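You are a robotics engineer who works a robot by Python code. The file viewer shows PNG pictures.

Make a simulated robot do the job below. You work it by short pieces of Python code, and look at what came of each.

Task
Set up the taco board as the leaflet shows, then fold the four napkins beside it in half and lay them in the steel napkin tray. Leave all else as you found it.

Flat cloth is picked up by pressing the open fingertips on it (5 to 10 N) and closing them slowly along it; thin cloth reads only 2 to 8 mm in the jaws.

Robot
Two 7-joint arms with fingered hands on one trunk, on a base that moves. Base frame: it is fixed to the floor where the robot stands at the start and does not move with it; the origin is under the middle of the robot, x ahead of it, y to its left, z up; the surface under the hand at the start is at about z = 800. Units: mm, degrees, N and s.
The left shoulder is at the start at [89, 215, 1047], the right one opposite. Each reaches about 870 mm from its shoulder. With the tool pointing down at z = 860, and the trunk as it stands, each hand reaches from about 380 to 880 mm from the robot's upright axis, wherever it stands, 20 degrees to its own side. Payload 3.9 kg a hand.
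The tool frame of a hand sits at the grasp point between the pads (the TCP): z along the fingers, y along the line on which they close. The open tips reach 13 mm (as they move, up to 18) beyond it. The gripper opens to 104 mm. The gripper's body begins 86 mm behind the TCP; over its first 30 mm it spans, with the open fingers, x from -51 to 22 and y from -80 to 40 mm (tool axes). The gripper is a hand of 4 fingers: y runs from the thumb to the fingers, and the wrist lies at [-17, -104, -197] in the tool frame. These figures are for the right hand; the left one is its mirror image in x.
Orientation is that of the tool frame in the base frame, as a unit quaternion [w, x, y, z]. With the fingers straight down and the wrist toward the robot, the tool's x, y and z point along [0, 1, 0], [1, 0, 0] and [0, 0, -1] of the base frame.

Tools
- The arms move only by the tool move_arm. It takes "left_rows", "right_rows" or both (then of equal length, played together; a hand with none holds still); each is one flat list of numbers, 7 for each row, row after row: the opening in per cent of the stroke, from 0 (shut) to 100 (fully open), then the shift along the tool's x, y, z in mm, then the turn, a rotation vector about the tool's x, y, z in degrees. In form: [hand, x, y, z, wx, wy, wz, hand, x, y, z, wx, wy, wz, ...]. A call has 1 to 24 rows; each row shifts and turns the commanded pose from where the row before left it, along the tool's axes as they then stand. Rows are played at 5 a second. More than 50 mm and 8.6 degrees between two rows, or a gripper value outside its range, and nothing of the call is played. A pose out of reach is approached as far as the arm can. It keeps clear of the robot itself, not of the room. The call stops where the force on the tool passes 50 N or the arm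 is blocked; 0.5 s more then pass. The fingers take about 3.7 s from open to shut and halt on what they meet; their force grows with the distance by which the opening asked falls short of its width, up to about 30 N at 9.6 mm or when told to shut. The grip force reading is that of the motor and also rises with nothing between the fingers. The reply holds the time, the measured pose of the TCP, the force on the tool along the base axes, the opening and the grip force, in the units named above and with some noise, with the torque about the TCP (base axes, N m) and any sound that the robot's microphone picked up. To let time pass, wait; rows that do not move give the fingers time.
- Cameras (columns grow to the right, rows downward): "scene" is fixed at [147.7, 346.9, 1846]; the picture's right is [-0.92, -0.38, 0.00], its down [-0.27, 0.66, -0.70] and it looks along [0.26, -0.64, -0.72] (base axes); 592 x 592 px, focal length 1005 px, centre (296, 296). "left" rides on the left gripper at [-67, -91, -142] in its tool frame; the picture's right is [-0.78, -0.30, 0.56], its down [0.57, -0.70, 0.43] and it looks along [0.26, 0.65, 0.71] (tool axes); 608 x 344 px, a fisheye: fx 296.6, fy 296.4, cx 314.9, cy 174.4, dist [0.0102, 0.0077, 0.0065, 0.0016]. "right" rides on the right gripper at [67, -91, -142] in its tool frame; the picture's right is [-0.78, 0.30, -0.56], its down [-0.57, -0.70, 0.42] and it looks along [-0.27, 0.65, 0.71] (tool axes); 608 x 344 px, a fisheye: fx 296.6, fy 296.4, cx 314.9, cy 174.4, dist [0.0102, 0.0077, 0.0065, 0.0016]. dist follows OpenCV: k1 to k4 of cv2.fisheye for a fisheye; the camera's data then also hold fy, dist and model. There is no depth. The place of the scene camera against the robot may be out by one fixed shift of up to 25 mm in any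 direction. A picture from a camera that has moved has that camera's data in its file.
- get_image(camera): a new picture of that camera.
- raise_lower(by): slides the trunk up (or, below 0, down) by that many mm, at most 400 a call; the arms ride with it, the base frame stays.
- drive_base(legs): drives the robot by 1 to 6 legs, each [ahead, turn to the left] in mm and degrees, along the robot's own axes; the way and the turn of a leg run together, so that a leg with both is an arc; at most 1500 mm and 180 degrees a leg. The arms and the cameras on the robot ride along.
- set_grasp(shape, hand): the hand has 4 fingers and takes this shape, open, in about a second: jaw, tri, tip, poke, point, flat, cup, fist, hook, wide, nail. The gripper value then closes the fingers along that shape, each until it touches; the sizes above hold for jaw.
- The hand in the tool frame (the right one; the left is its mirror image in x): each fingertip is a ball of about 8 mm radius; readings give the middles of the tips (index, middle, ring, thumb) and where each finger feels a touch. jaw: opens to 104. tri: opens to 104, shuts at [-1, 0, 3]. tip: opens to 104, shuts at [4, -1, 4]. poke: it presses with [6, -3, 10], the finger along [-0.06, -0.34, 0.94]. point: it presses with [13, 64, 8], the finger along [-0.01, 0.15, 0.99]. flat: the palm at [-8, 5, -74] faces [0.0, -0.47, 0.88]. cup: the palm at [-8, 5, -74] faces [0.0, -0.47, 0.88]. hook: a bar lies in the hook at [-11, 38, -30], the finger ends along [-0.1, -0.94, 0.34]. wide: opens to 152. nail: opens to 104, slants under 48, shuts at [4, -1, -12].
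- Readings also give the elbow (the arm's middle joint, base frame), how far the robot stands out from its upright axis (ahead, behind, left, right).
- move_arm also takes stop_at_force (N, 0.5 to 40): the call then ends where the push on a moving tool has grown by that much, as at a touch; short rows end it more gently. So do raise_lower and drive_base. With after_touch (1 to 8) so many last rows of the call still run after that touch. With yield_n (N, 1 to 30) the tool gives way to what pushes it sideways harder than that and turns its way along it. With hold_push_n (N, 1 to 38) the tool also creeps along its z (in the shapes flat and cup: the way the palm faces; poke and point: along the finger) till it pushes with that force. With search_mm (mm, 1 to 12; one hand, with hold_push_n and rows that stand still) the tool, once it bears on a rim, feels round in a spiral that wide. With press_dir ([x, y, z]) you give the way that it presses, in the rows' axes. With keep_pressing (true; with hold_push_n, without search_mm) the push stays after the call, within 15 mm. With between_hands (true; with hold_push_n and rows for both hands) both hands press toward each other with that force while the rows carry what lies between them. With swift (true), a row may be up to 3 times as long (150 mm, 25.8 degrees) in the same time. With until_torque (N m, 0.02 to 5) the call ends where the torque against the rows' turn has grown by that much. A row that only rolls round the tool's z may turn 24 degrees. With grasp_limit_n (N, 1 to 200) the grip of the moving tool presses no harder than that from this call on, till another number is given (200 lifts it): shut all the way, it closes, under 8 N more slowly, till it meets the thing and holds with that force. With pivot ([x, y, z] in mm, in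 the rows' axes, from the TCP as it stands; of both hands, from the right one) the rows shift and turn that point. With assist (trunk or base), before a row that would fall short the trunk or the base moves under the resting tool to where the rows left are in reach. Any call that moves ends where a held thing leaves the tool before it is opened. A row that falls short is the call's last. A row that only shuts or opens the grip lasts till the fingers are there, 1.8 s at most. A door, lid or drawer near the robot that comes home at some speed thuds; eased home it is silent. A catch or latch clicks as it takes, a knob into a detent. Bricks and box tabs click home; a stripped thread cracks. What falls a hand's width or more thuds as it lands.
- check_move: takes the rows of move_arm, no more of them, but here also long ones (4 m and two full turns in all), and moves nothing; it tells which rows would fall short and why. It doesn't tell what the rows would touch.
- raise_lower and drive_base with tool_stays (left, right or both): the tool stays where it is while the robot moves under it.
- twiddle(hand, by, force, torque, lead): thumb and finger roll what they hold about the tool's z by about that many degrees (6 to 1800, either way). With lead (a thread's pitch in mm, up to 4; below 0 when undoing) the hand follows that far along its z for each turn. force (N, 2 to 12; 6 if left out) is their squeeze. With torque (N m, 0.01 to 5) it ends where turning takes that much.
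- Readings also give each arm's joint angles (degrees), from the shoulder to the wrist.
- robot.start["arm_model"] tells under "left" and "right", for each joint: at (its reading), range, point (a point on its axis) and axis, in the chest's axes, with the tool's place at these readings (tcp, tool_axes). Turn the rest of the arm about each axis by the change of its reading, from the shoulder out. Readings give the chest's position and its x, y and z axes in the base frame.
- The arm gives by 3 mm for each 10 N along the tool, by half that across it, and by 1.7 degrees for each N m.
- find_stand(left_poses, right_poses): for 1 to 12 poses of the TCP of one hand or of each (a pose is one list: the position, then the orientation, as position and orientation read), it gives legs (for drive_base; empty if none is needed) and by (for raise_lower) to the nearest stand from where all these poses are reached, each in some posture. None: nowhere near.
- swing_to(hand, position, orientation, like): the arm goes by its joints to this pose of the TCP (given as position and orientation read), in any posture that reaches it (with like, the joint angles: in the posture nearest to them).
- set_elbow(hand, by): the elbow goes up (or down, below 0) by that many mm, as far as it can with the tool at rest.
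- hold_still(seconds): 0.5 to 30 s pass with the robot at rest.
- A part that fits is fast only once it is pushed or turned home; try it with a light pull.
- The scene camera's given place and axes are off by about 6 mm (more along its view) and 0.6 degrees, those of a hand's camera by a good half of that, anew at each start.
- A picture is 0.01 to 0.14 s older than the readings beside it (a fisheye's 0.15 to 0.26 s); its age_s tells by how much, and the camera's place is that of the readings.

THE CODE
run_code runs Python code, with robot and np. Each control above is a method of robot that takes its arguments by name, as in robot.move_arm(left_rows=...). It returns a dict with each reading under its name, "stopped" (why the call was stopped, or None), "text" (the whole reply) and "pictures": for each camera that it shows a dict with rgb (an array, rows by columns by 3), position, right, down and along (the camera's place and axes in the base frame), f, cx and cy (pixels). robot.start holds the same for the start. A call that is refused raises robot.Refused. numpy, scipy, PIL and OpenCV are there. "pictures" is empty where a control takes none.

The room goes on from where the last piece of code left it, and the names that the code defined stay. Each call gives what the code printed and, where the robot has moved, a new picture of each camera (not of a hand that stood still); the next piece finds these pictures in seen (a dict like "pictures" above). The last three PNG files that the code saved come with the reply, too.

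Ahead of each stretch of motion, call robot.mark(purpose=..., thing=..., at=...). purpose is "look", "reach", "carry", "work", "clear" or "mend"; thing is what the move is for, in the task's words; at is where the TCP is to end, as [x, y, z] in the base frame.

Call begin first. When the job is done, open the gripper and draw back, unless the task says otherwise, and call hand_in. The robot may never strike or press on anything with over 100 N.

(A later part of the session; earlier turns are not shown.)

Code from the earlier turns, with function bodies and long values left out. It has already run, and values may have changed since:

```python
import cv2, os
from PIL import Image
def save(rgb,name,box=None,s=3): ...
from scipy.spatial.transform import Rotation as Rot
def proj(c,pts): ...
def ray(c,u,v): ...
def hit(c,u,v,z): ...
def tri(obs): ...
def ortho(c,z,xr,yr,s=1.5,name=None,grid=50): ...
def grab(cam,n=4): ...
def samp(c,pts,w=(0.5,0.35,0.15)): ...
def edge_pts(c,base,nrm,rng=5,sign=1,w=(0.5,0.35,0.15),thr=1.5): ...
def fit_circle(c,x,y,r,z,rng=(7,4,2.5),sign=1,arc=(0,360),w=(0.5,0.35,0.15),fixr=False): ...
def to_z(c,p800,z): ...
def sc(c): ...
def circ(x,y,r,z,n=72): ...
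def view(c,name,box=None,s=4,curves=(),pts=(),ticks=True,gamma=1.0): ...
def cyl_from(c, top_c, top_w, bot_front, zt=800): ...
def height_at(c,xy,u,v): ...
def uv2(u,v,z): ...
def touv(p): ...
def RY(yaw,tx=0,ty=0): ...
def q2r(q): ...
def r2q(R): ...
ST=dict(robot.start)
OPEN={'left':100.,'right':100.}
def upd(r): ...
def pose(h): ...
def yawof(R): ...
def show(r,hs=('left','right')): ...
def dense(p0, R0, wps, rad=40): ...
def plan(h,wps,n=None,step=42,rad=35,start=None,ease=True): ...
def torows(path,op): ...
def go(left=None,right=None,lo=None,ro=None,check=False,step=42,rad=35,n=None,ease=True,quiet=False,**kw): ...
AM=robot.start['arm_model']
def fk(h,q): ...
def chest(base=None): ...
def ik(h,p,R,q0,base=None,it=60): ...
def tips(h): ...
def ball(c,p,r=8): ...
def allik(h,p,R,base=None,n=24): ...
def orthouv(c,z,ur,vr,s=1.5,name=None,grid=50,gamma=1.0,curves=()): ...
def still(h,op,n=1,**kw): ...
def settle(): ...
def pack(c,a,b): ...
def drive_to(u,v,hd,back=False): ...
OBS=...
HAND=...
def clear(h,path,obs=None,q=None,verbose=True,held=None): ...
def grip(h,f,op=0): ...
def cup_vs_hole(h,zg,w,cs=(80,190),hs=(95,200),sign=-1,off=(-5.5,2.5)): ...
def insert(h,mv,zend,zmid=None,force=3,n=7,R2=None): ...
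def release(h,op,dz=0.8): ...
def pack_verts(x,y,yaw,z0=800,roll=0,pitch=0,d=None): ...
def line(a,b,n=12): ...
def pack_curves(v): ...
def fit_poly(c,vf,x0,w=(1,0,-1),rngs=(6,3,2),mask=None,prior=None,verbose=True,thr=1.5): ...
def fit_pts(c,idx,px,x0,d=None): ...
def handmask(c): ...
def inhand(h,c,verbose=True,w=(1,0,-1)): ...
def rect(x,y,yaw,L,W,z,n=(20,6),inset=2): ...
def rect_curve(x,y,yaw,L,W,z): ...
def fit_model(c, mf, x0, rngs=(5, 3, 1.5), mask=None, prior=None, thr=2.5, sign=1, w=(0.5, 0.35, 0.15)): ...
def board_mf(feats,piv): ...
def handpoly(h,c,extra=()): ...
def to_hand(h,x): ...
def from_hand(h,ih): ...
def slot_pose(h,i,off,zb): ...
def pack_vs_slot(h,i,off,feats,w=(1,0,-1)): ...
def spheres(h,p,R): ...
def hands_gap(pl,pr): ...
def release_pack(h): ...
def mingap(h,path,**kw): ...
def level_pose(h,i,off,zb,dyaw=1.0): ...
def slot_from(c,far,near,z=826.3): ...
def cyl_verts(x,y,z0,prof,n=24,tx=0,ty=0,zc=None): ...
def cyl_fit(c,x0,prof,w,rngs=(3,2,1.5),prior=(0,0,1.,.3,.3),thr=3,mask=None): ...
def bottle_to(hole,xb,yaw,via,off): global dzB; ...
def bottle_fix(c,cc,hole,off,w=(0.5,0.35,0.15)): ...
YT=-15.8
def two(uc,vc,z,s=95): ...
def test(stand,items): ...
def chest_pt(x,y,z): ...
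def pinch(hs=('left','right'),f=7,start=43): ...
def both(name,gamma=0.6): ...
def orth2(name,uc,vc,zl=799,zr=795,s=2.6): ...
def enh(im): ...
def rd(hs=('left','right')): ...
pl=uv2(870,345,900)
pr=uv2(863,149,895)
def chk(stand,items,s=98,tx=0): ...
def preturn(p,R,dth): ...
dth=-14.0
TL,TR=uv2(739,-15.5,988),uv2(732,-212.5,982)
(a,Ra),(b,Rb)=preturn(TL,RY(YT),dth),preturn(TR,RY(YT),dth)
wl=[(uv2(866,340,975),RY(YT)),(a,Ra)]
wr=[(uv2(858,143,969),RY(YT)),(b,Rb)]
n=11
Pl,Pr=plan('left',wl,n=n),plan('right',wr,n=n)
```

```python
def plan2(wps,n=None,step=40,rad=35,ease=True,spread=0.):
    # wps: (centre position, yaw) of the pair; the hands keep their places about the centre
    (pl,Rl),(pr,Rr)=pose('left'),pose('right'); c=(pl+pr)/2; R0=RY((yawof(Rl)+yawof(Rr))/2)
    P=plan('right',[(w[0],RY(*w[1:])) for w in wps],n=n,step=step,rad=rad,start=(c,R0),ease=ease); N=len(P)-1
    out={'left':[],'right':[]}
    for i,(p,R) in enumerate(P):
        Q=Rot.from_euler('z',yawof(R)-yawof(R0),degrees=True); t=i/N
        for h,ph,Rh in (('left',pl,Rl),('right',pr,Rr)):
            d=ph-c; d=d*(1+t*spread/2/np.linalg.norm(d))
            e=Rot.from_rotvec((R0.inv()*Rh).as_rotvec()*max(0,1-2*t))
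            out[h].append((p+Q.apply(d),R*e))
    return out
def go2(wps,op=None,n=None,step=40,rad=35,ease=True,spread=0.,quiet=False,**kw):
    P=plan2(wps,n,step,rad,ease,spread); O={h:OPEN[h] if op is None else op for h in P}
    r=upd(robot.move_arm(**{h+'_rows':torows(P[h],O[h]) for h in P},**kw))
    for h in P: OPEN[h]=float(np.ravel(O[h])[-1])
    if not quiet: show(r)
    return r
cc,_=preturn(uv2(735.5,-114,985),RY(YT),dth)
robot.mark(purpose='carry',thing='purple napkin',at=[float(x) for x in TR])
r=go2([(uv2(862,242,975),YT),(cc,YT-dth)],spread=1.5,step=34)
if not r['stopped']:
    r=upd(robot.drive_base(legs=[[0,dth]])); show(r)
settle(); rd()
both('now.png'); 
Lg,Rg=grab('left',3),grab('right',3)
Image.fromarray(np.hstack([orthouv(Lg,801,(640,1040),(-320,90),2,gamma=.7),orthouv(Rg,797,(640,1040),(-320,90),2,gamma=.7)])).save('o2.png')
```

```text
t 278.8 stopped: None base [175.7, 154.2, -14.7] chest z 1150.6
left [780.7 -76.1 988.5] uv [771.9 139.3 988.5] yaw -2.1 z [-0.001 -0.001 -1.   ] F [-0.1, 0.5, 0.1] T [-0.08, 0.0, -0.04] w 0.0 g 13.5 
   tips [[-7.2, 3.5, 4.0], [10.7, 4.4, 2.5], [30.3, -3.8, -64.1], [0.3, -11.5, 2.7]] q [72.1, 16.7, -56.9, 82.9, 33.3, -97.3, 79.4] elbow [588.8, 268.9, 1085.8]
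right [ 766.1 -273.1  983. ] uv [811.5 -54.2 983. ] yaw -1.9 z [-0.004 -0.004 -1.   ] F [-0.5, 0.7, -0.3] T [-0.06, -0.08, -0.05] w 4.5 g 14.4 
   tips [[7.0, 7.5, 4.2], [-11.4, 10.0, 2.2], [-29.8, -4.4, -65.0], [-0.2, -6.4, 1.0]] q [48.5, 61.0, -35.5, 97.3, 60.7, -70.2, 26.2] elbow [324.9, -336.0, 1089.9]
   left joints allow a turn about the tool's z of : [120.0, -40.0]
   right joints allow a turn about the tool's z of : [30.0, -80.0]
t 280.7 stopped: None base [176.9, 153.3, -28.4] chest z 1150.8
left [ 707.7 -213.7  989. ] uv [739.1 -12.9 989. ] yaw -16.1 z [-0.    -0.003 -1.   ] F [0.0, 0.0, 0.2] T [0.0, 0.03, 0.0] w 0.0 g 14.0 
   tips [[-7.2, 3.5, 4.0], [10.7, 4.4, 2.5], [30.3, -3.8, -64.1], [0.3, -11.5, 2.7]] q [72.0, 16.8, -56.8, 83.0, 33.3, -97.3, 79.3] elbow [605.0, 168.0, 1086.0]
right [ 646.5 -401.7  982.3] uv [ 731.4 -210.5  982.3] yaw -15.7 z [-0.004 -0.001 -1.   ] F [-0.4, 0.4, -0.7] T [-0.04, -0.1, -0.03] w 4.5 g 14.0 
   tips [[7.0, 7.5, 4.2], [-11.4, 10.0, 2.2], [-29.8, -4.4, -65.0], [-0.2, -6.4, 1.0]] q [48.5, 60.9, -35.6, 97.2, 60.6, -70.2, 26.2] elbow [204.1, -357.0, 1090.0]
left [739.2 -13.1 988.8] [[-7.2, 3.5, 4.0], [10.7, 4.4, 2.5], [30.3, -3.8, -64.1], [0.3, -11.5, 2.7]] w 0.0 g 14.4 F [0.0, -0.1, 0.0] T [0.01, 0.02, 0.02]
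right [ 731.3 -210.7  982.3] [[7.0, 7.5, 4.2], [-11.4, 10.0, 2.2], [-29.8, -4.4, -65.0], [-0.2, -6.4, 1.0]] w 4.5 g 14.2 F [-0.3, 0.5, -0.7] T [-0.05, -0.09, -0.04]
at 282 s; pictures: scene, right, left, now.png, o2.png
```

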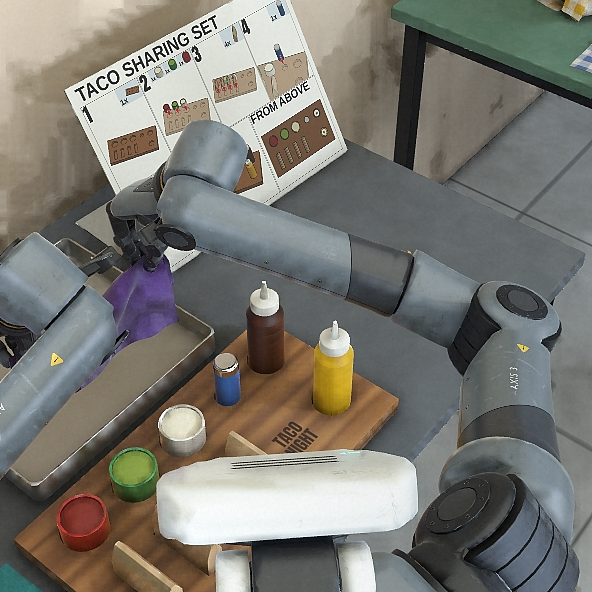

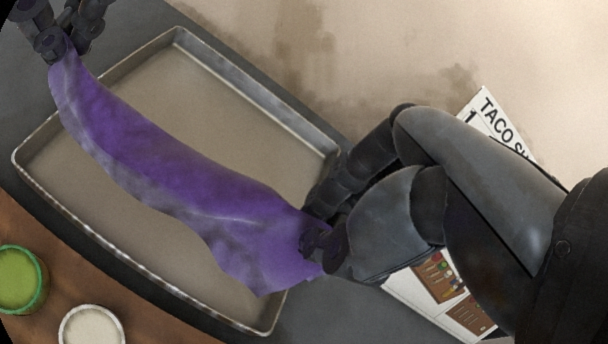

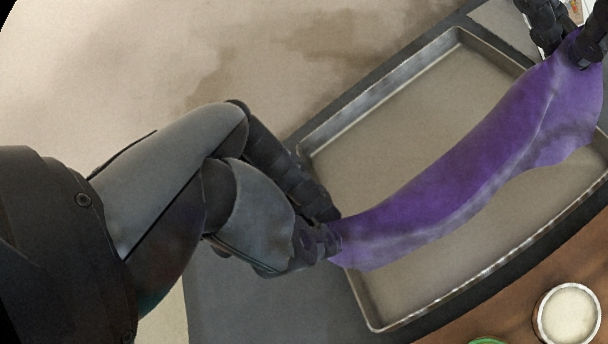

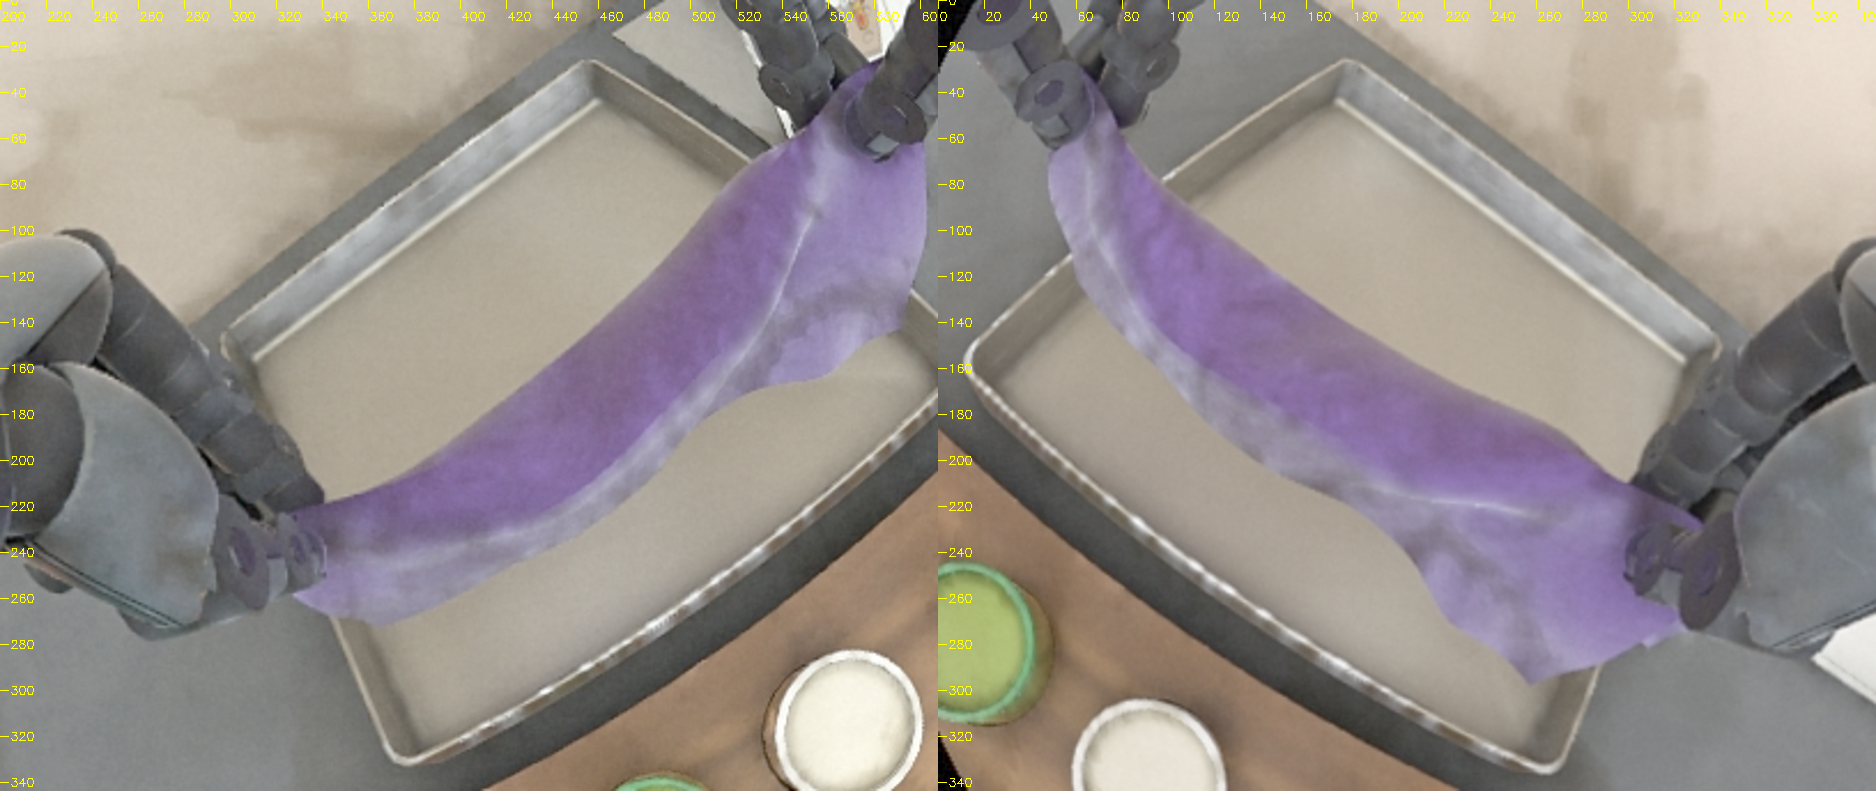

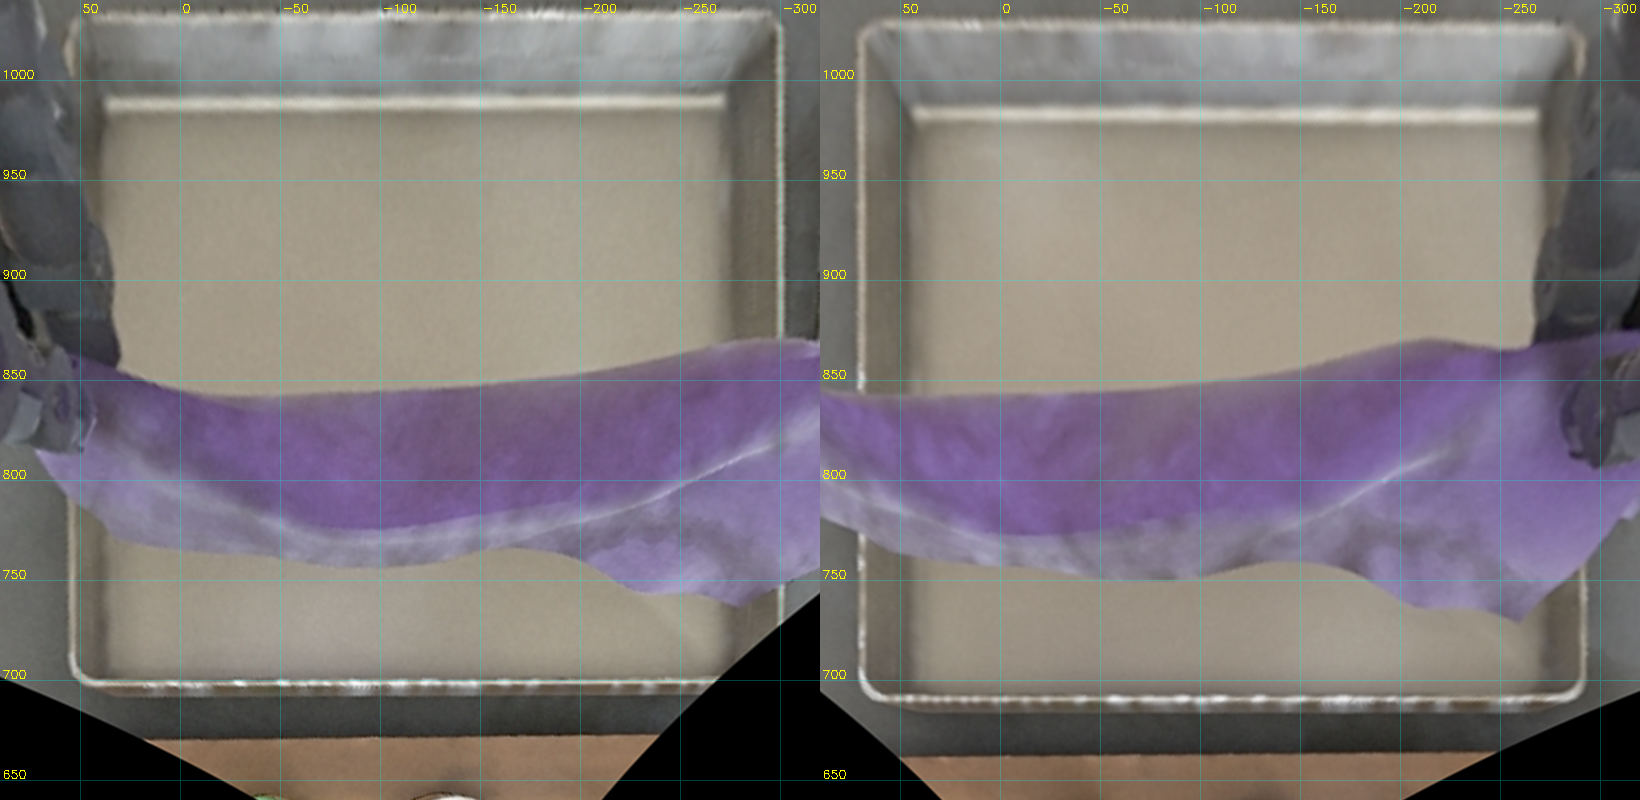

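```python
robot.mark(purpose='carry',thing='purple napkin',at=[float(x) for x in uv2(832,-210,818)])
W=[(uv2(731,-111,910),YT),(uv2(772,-111,892),YT),(uv2(810,-111,860),YT),(uv2(836,-111,822),YT)]
P=plan2(W,step=24,rad=18); clear('left',P['left']); g=mingap('right',P['right'])
if g>20:
    r=go2(W,step=24,rad=18)
settle(); rd()
def tr(name='o2.png',ur=(670,1000),vr=(-300,70),s=2.3,zl=802,zr=798):
    Lg,Rg=grab('left',3),grab('right',3)
    Image.fromarray(np.hstack([orthouv(Lg,zl,ur,vr,s,gamma=.7),orthouv(Rg,zr,ur,vr,s,gamma=.7)])).save(name)
both('now.png'); tr()
```

```text
margin 20 err 0.0 q [ 77.   7. -84.  44.  47. -61.  80.] {}
margin 45 err 0.0 q [ 57.  37. -52.  55.  58. -48.  14.] {'shaker': (47, 'thumbtip'), 'brown': (28, 'forearm'), 'browncap': (44, 'forearm'), 'yellow': (41, 'forearm')}
t 284.2 stopped: None base [176.9, 153.3, -28.4] chest z 1151.0
left [ 804.9 -238.9  825.4] uv [839.5 -10.7 825.4] yaw -15.7 z [-0.004 -0.001 -1.   ] F [-0.2, -0.2, 0.4] T [0.0, 0.05, 0.0] w 0.0 g 13.7 
   tips [[-7.2, 3.5, 4.0], [10.8, 3.8, 3.8], [30.3, -3.8, -64.1], [0.3, -11.5, 2.7]] q [70.7, 3.4, -66.8, 40.5, 32.5, -64.7, 73.0] elbow [559.0, 120.0, 1059.7]
right [ 744.5 -427.4  819.8] uv [ 832.7 -208.5  819.8] yaw -15.8 z [ 0.003  0.002 -1.   ] F [-0.5, 0.5, 0.6] T [0.0, -0.1, -0.01] w 4.5 g 13.6 
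   tips [[7.0, 7.5, 4.2], [-11.4, 10.0, 2.2], [-29.8, -4.4, -65.0], [-0.2, -6.4, 1.0]] q [55.8, 35.6, -47.0, 54.7, 55.0, -49.6, 12.7] elbow [311.2, -291.9, 1045.9]
   left joints allow a turn about the tool's z of : [60.0, -10.0]
   right joints allow a turn about the tool's z of : [20.0, -20.0]
left [839.7 -10.8 825.3] [[-7.2, 3.5, 4.0], [10.8, 3.8, 3.8], [30.3, -3.8, -64.1], [0.3, -11.5, 2.7]] w 0.0 g 13.1 F [-0.3, -0.3, 0.4] T [-0.01, 0.01, 0.01]
right [ 832.9 -208.2  819. ] [[7.0, 7.5, 4.2], [-11.4, 10.0, 2.2], [-29.8, -4.4, -65.0], [-0.2, -6.4, 1.0]] w 4.5 g 14.0 F [-0.2, 0.6, 0.6] T [0.0, -0.05, -0.01]
at 285 s; pictures: scene, right, left, now.png, o2.png
```

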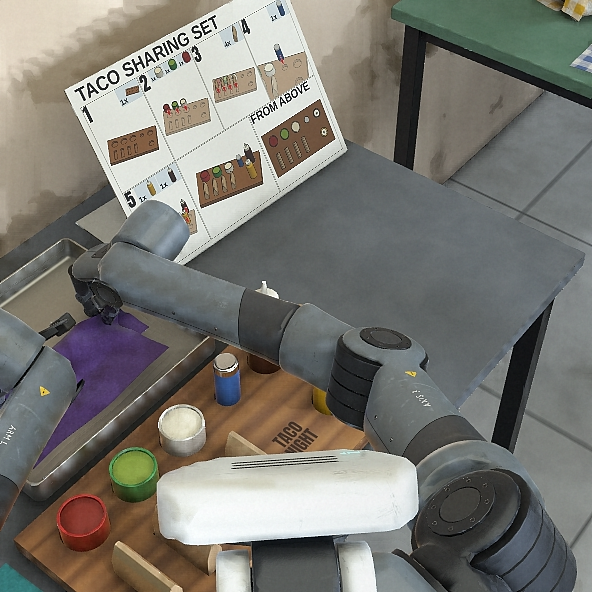

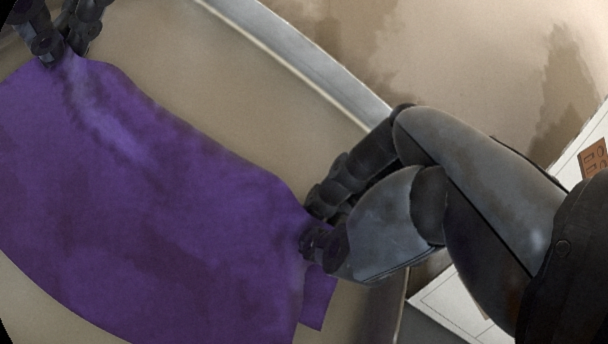

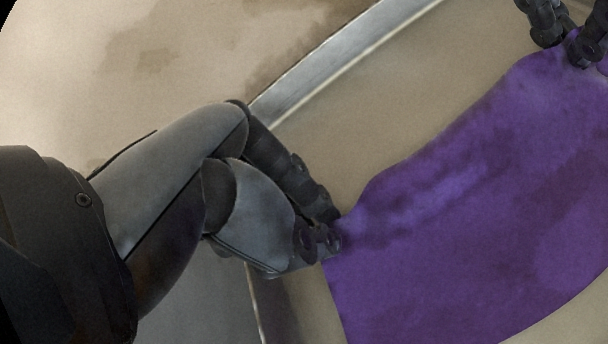

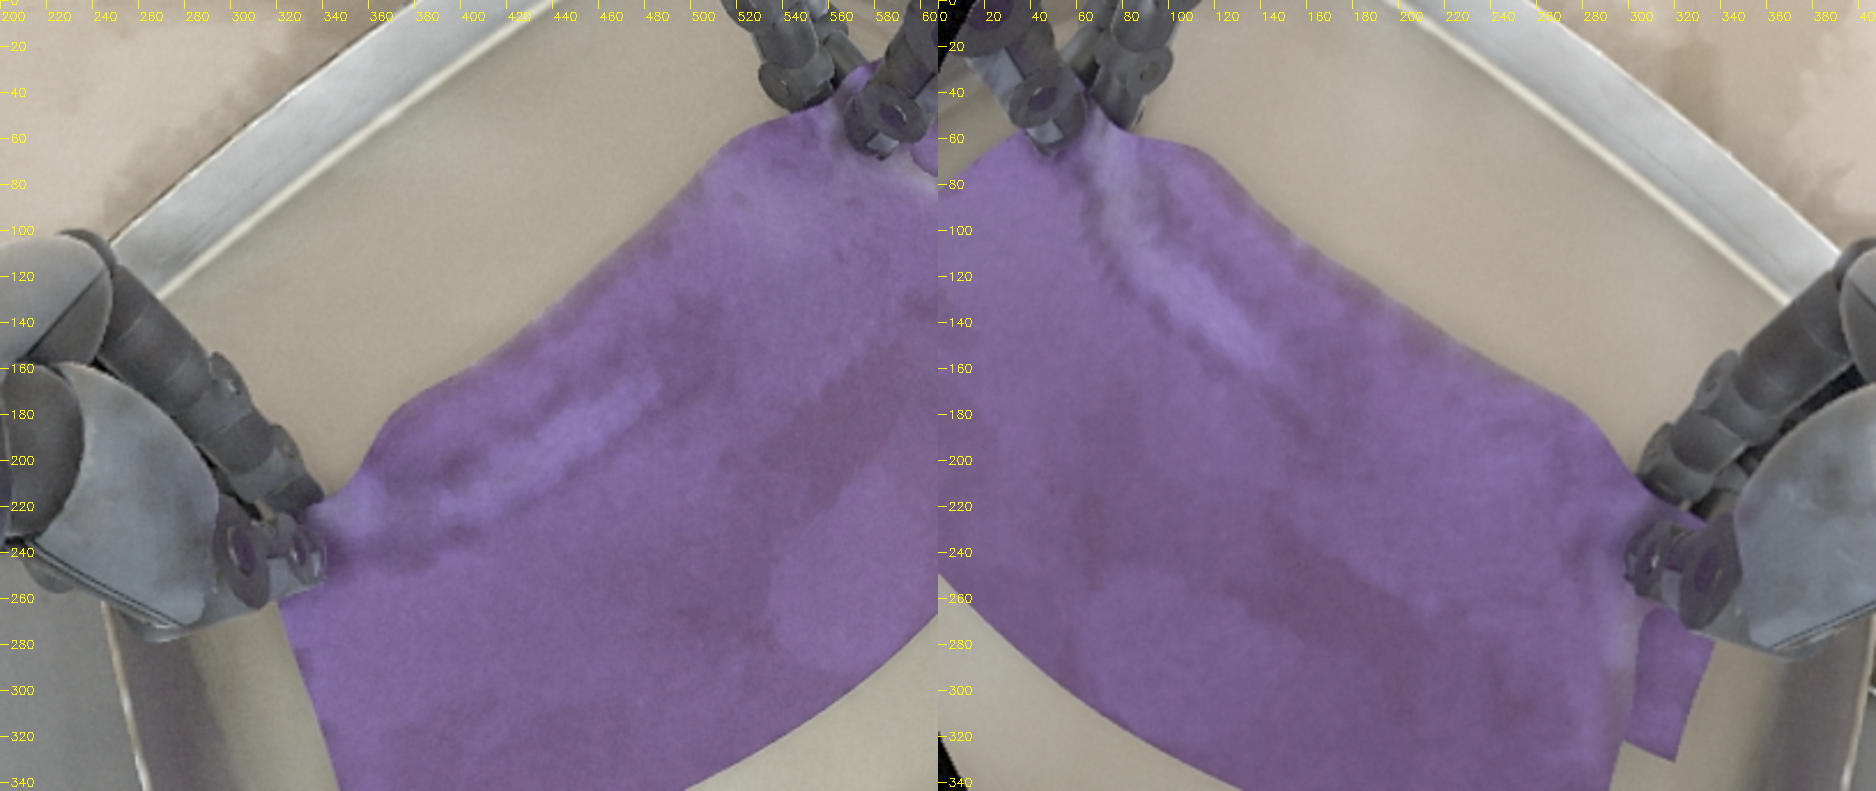

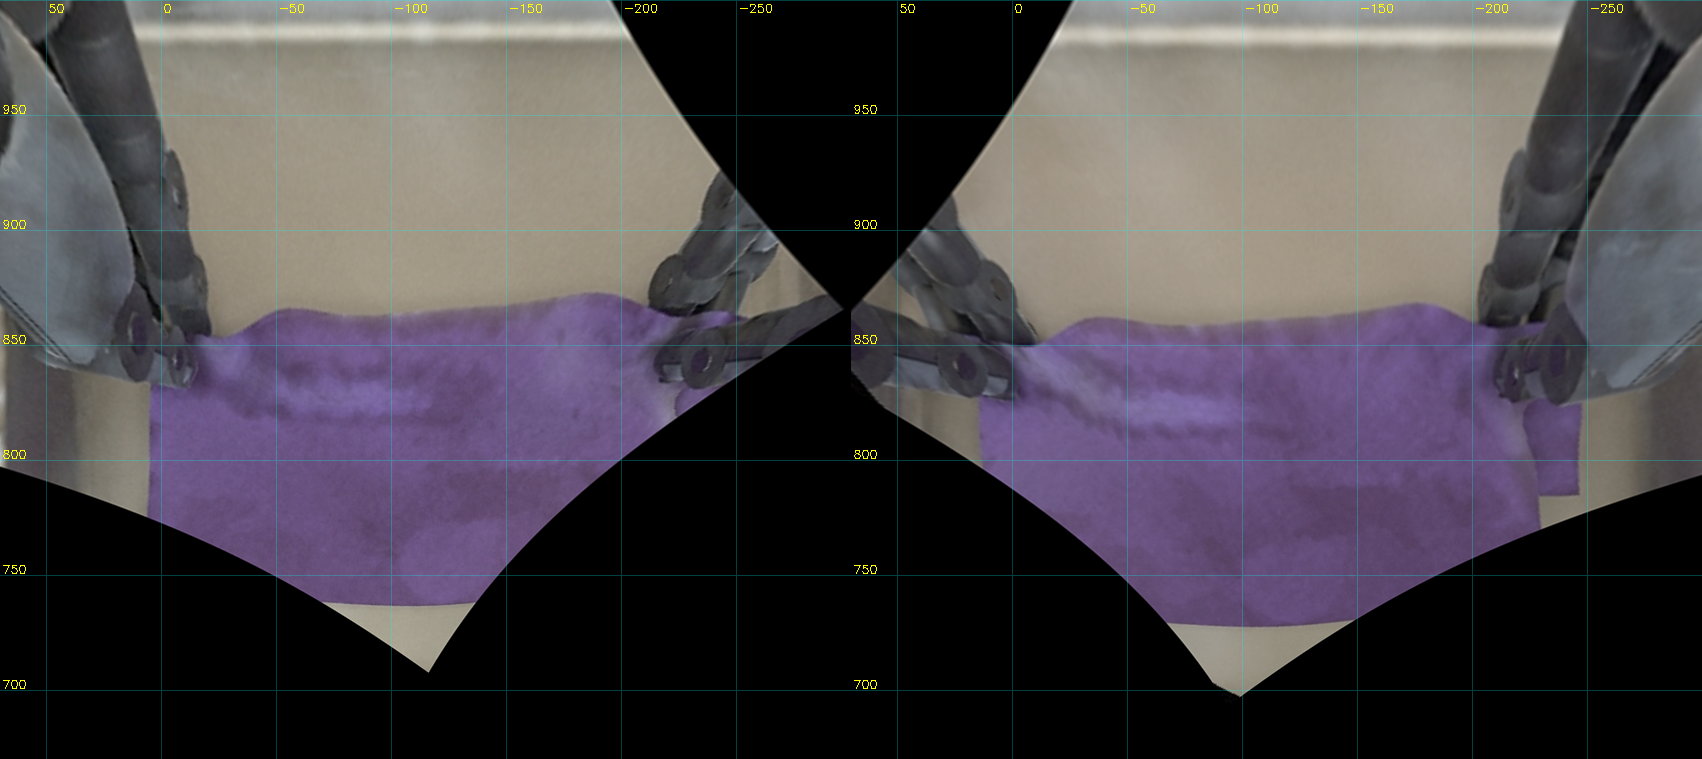

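```python
c=sc(grab('scene',5))
view(c,'a.png',(0,260,230,500),5,gamma=.6)
orthouv(c,801,(670,1000),(-300,70),2.5,'b.png',gamma=.6)
print(HAND)
```

```text
[((67, -91, -142), 22, 'cam'), ((40, -90, -160), 15, 'bracket'), ((-15, -70, -150), 42, 'heel'), ((-15, -30, -120), 36, 'palm'), ((-15, 15, -100), 34, 'palm2'), ((0, -50, -70), 20, 'thumbbase'), ((0, -55, -35), 14, 'thumb'), ((0, -58, 0), 10, 'thumbtip'), ((12, 55, -45), 13, 'idx'), ((-11, 55, -45), 13, 'mid'), ((-35, 45, -60), 16, 'ring'), ((12, 58, 0), 9, 'idxtip'), ((-11, 58, 0), 9, 'midtip'), ((-17, -104, -197), 55, 'wrist')]
at 285 s; pictures: a.png, b.png
```

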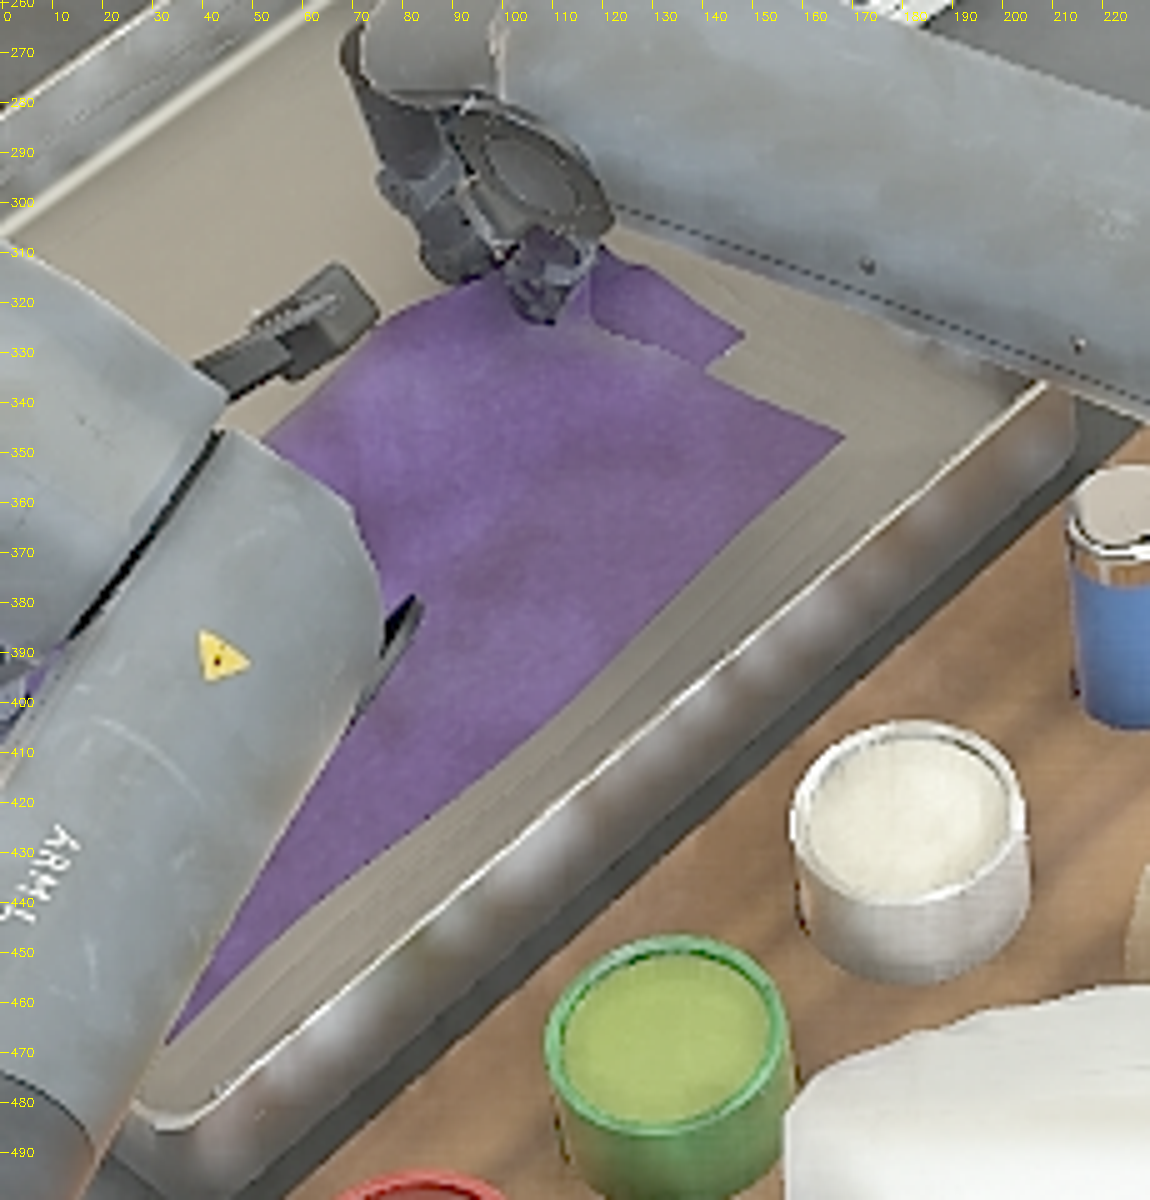

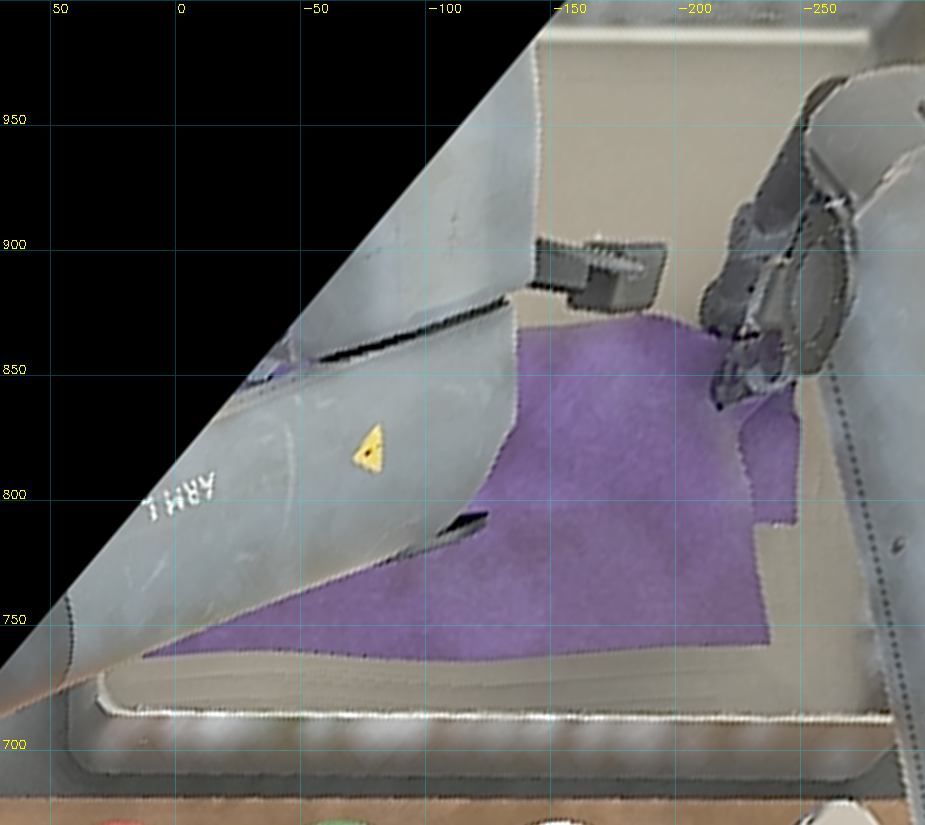

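```python
robot.mark(purpose='clear',thing='purple napkin',at=[float(x) for x in uv2(838,-208,875)])
rows=[50.,0,2,0,0,0,0]*6+[50.,0,0,-1,0,0,0]*2+[50.,0,0,-8,0,0,0]+[50.,0,-3,-20,0,0,0]+[50.,0,-3,-20,0,0,0]+[50.,0,0,-6,0,0,0]
r=upd(robot.move_arm(left_rows=rows,right_rows=rows)); OPEN['left']=OPEN['right']=50.; show(r)
settle()
c=sc(grab('scene',5)); orthouv(c,801,(670,1000),(-300,70),2.5,'b.png',gamma=.6)
both('now.png'); tr()
```

```text
t 287.6 stopped: None base [176.9, 153.3, -28.4] chest z 1151.0
left [ 811.1 -240.9  881.3] uv [846.  -11.  881.3] yaw -15.7 z [-0.003  0.    -1.   ] F [-0.2, 0.5, 0.1] T [-0.06, 0.0, -0.03] w 51.9 g 0.0 
   tips [[-9.3, 34.1, 4.2], [11.1, 34.4, 3.6], [30.0, -6.9, -53.9], [-0.1, -35.0, 3.4]] q [73.8, 6.2, -62.5, 45.3, 33.4, -70.7, 70.4] elbow [572.0, 124.0, 1080.0]
right [ 750.7 -429.4  875. ] uv [ 839.3 -208.8  875. ] yaw -15.8 z [ 0.002  0.001 -1.   ] F [-0.5, 0.4, -0.7] T [-0.05, -0.13, -0.03] w 51.2 g 0.0 
   tips [[10.1, 34.3, 4.1], [-10.7, 34.4, 3.6], [-30.3, -7.1, -54.2], [0.2, -34.3, 2.6]] q [59.0, 37.7, -44.8, 57.9, 55.8, -55.6, 13.2] elbow [313.1, -300.1, 1064.9]
   left joints allow a turn about the tool's z of : [70.0, -10.0]
   right joints allow a turn about the tool's z of : [20.0, -30.0]
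at 288 s; pictures: scene, right, left, b.png, now.png, o2.png
```

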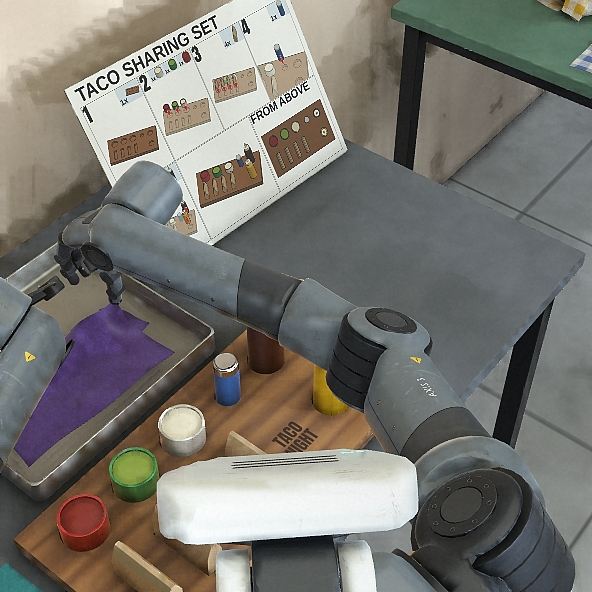

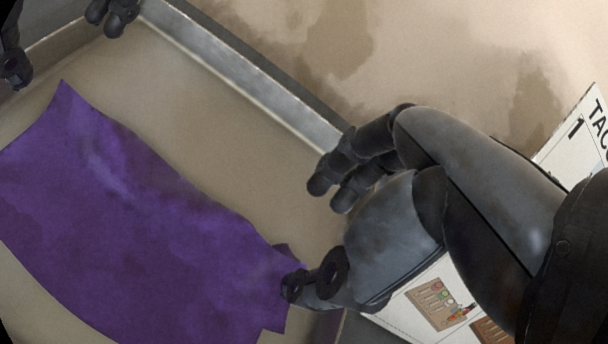

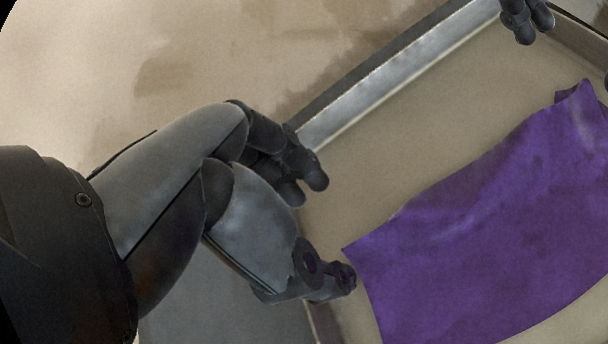

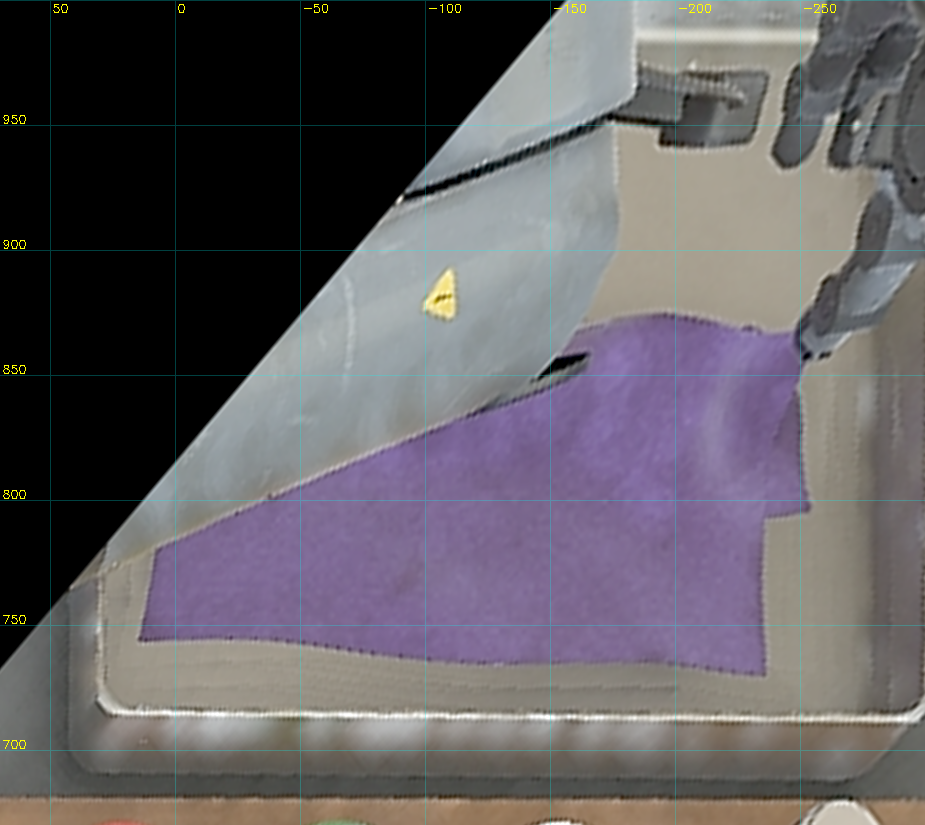

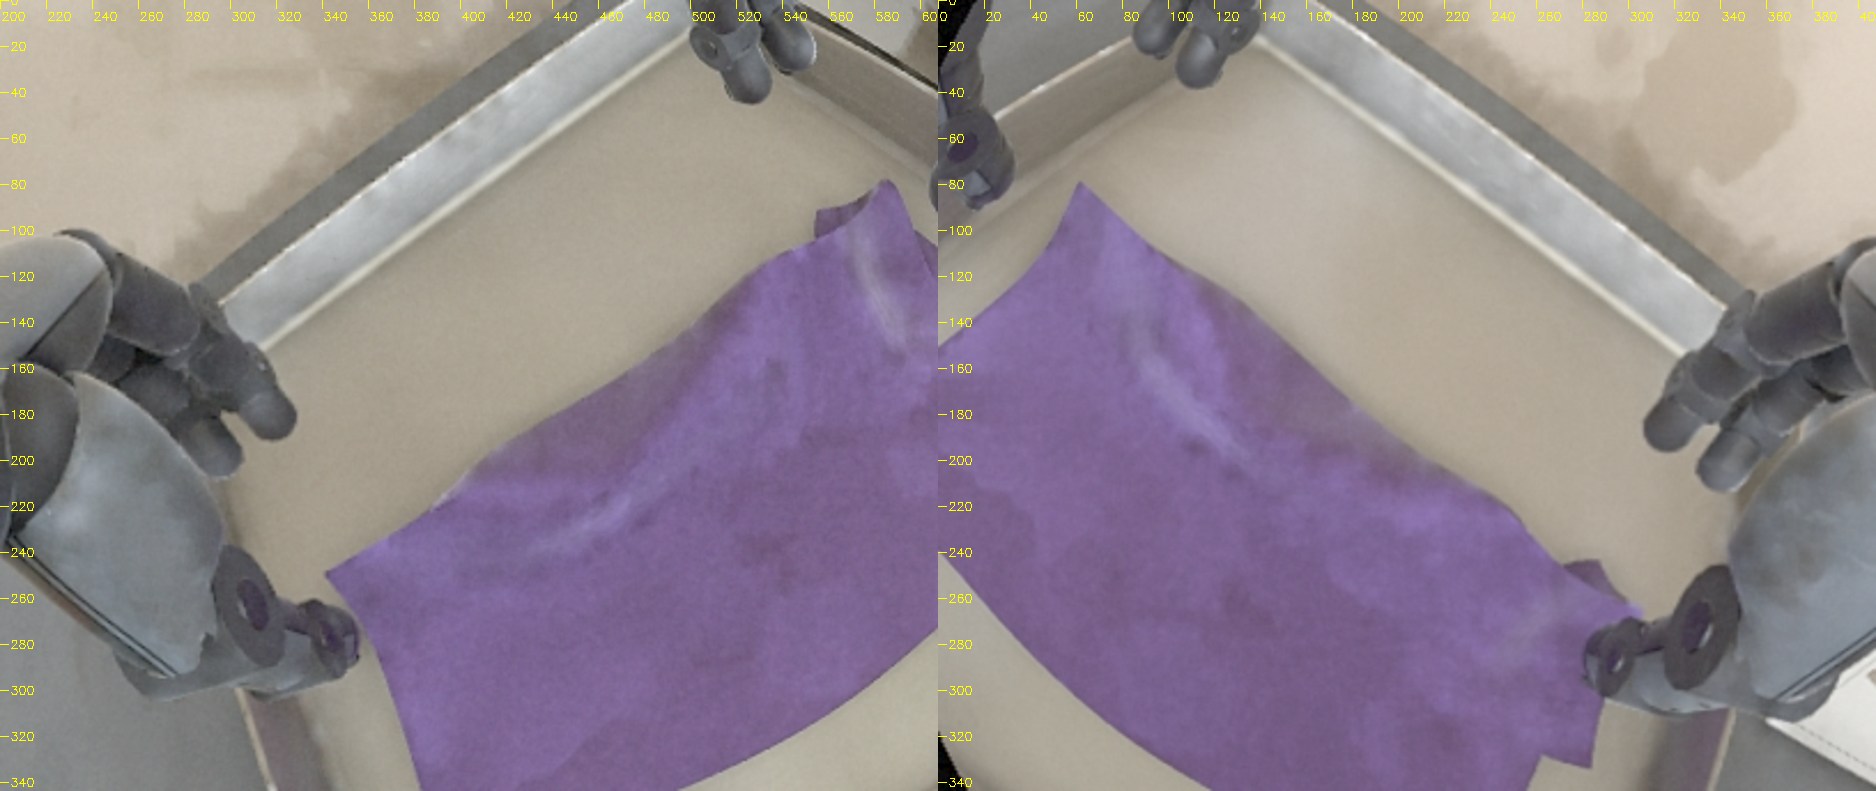

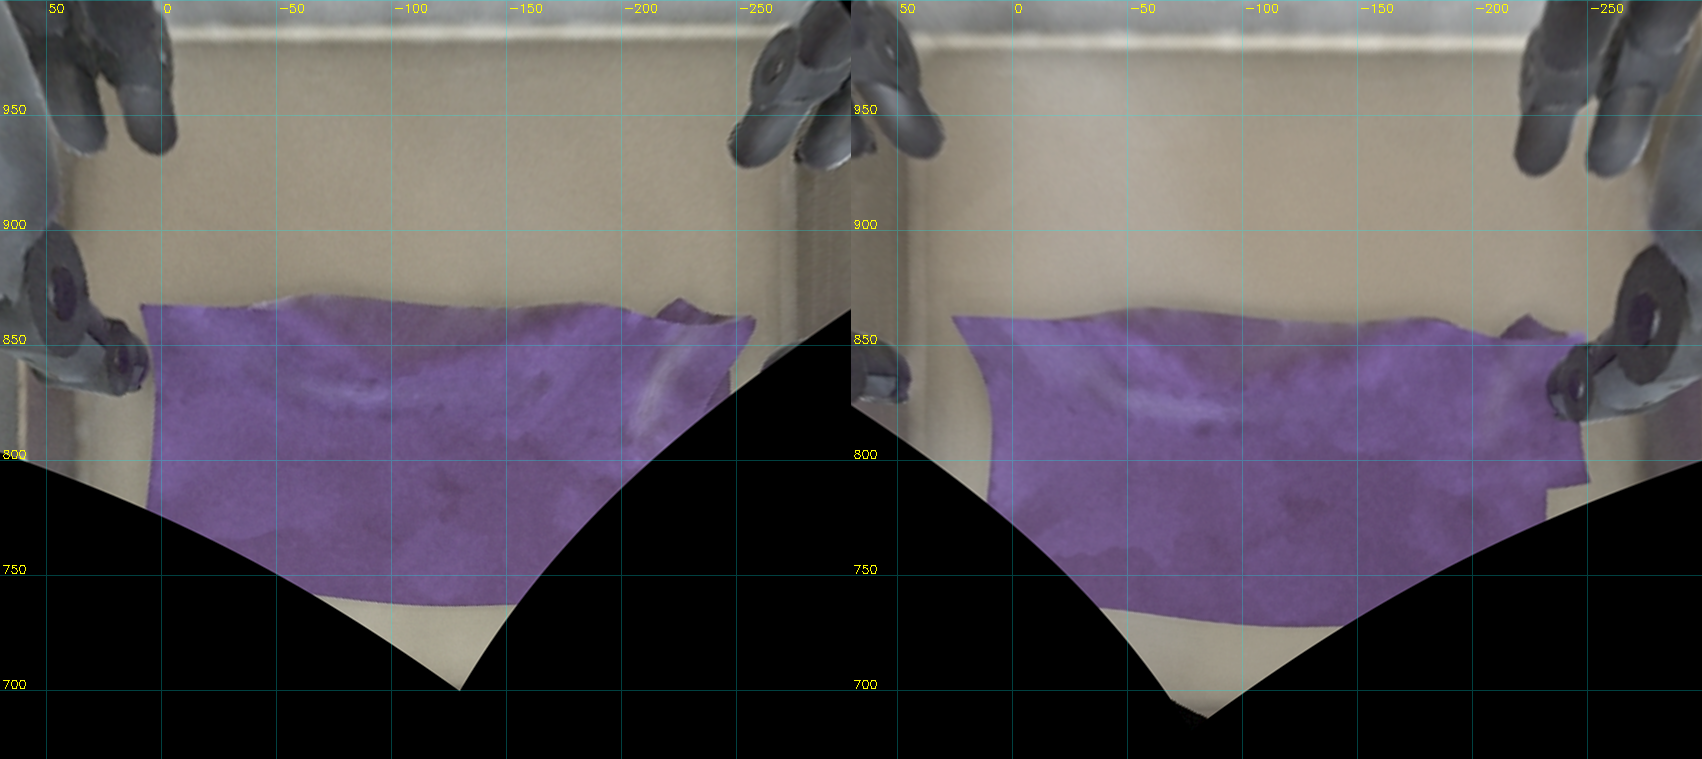

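```python
Lg,Rg,Sg=grab('left',6),grab('right',6),sc(grab('scene',6))
def enh2(im,k=2.5):
    g=im.astype(float); m=cv2.GaussianBlur(g,(0,0),40); return np.clip(m+(g-m)*k,0,255).astype(np.uint8)
A=enh2(view(Lg,None,(520,60,608,170),8,gamma=.6)); B=enh2(view(Rg,None,(230,225,330,335),8,gamma=.6))
Image.fromarray(np.hstack([A,B])).save('a.png')
A=enh2(view(Lg,None,(325,200,435,310),8,gamma=.6)); B=enh2(view(Rg,None,(10,65,120,175),8,gamma=.6))
Image.fromarray(np.hstack([A,B])).save('b.png')
Image.fromarray(enh2(view(Sg,None,(60,280,190,380),9,gamma=.6))).save('c.png')
```

```text
at 288 s; pictures: a.png, b.png, c.png
```

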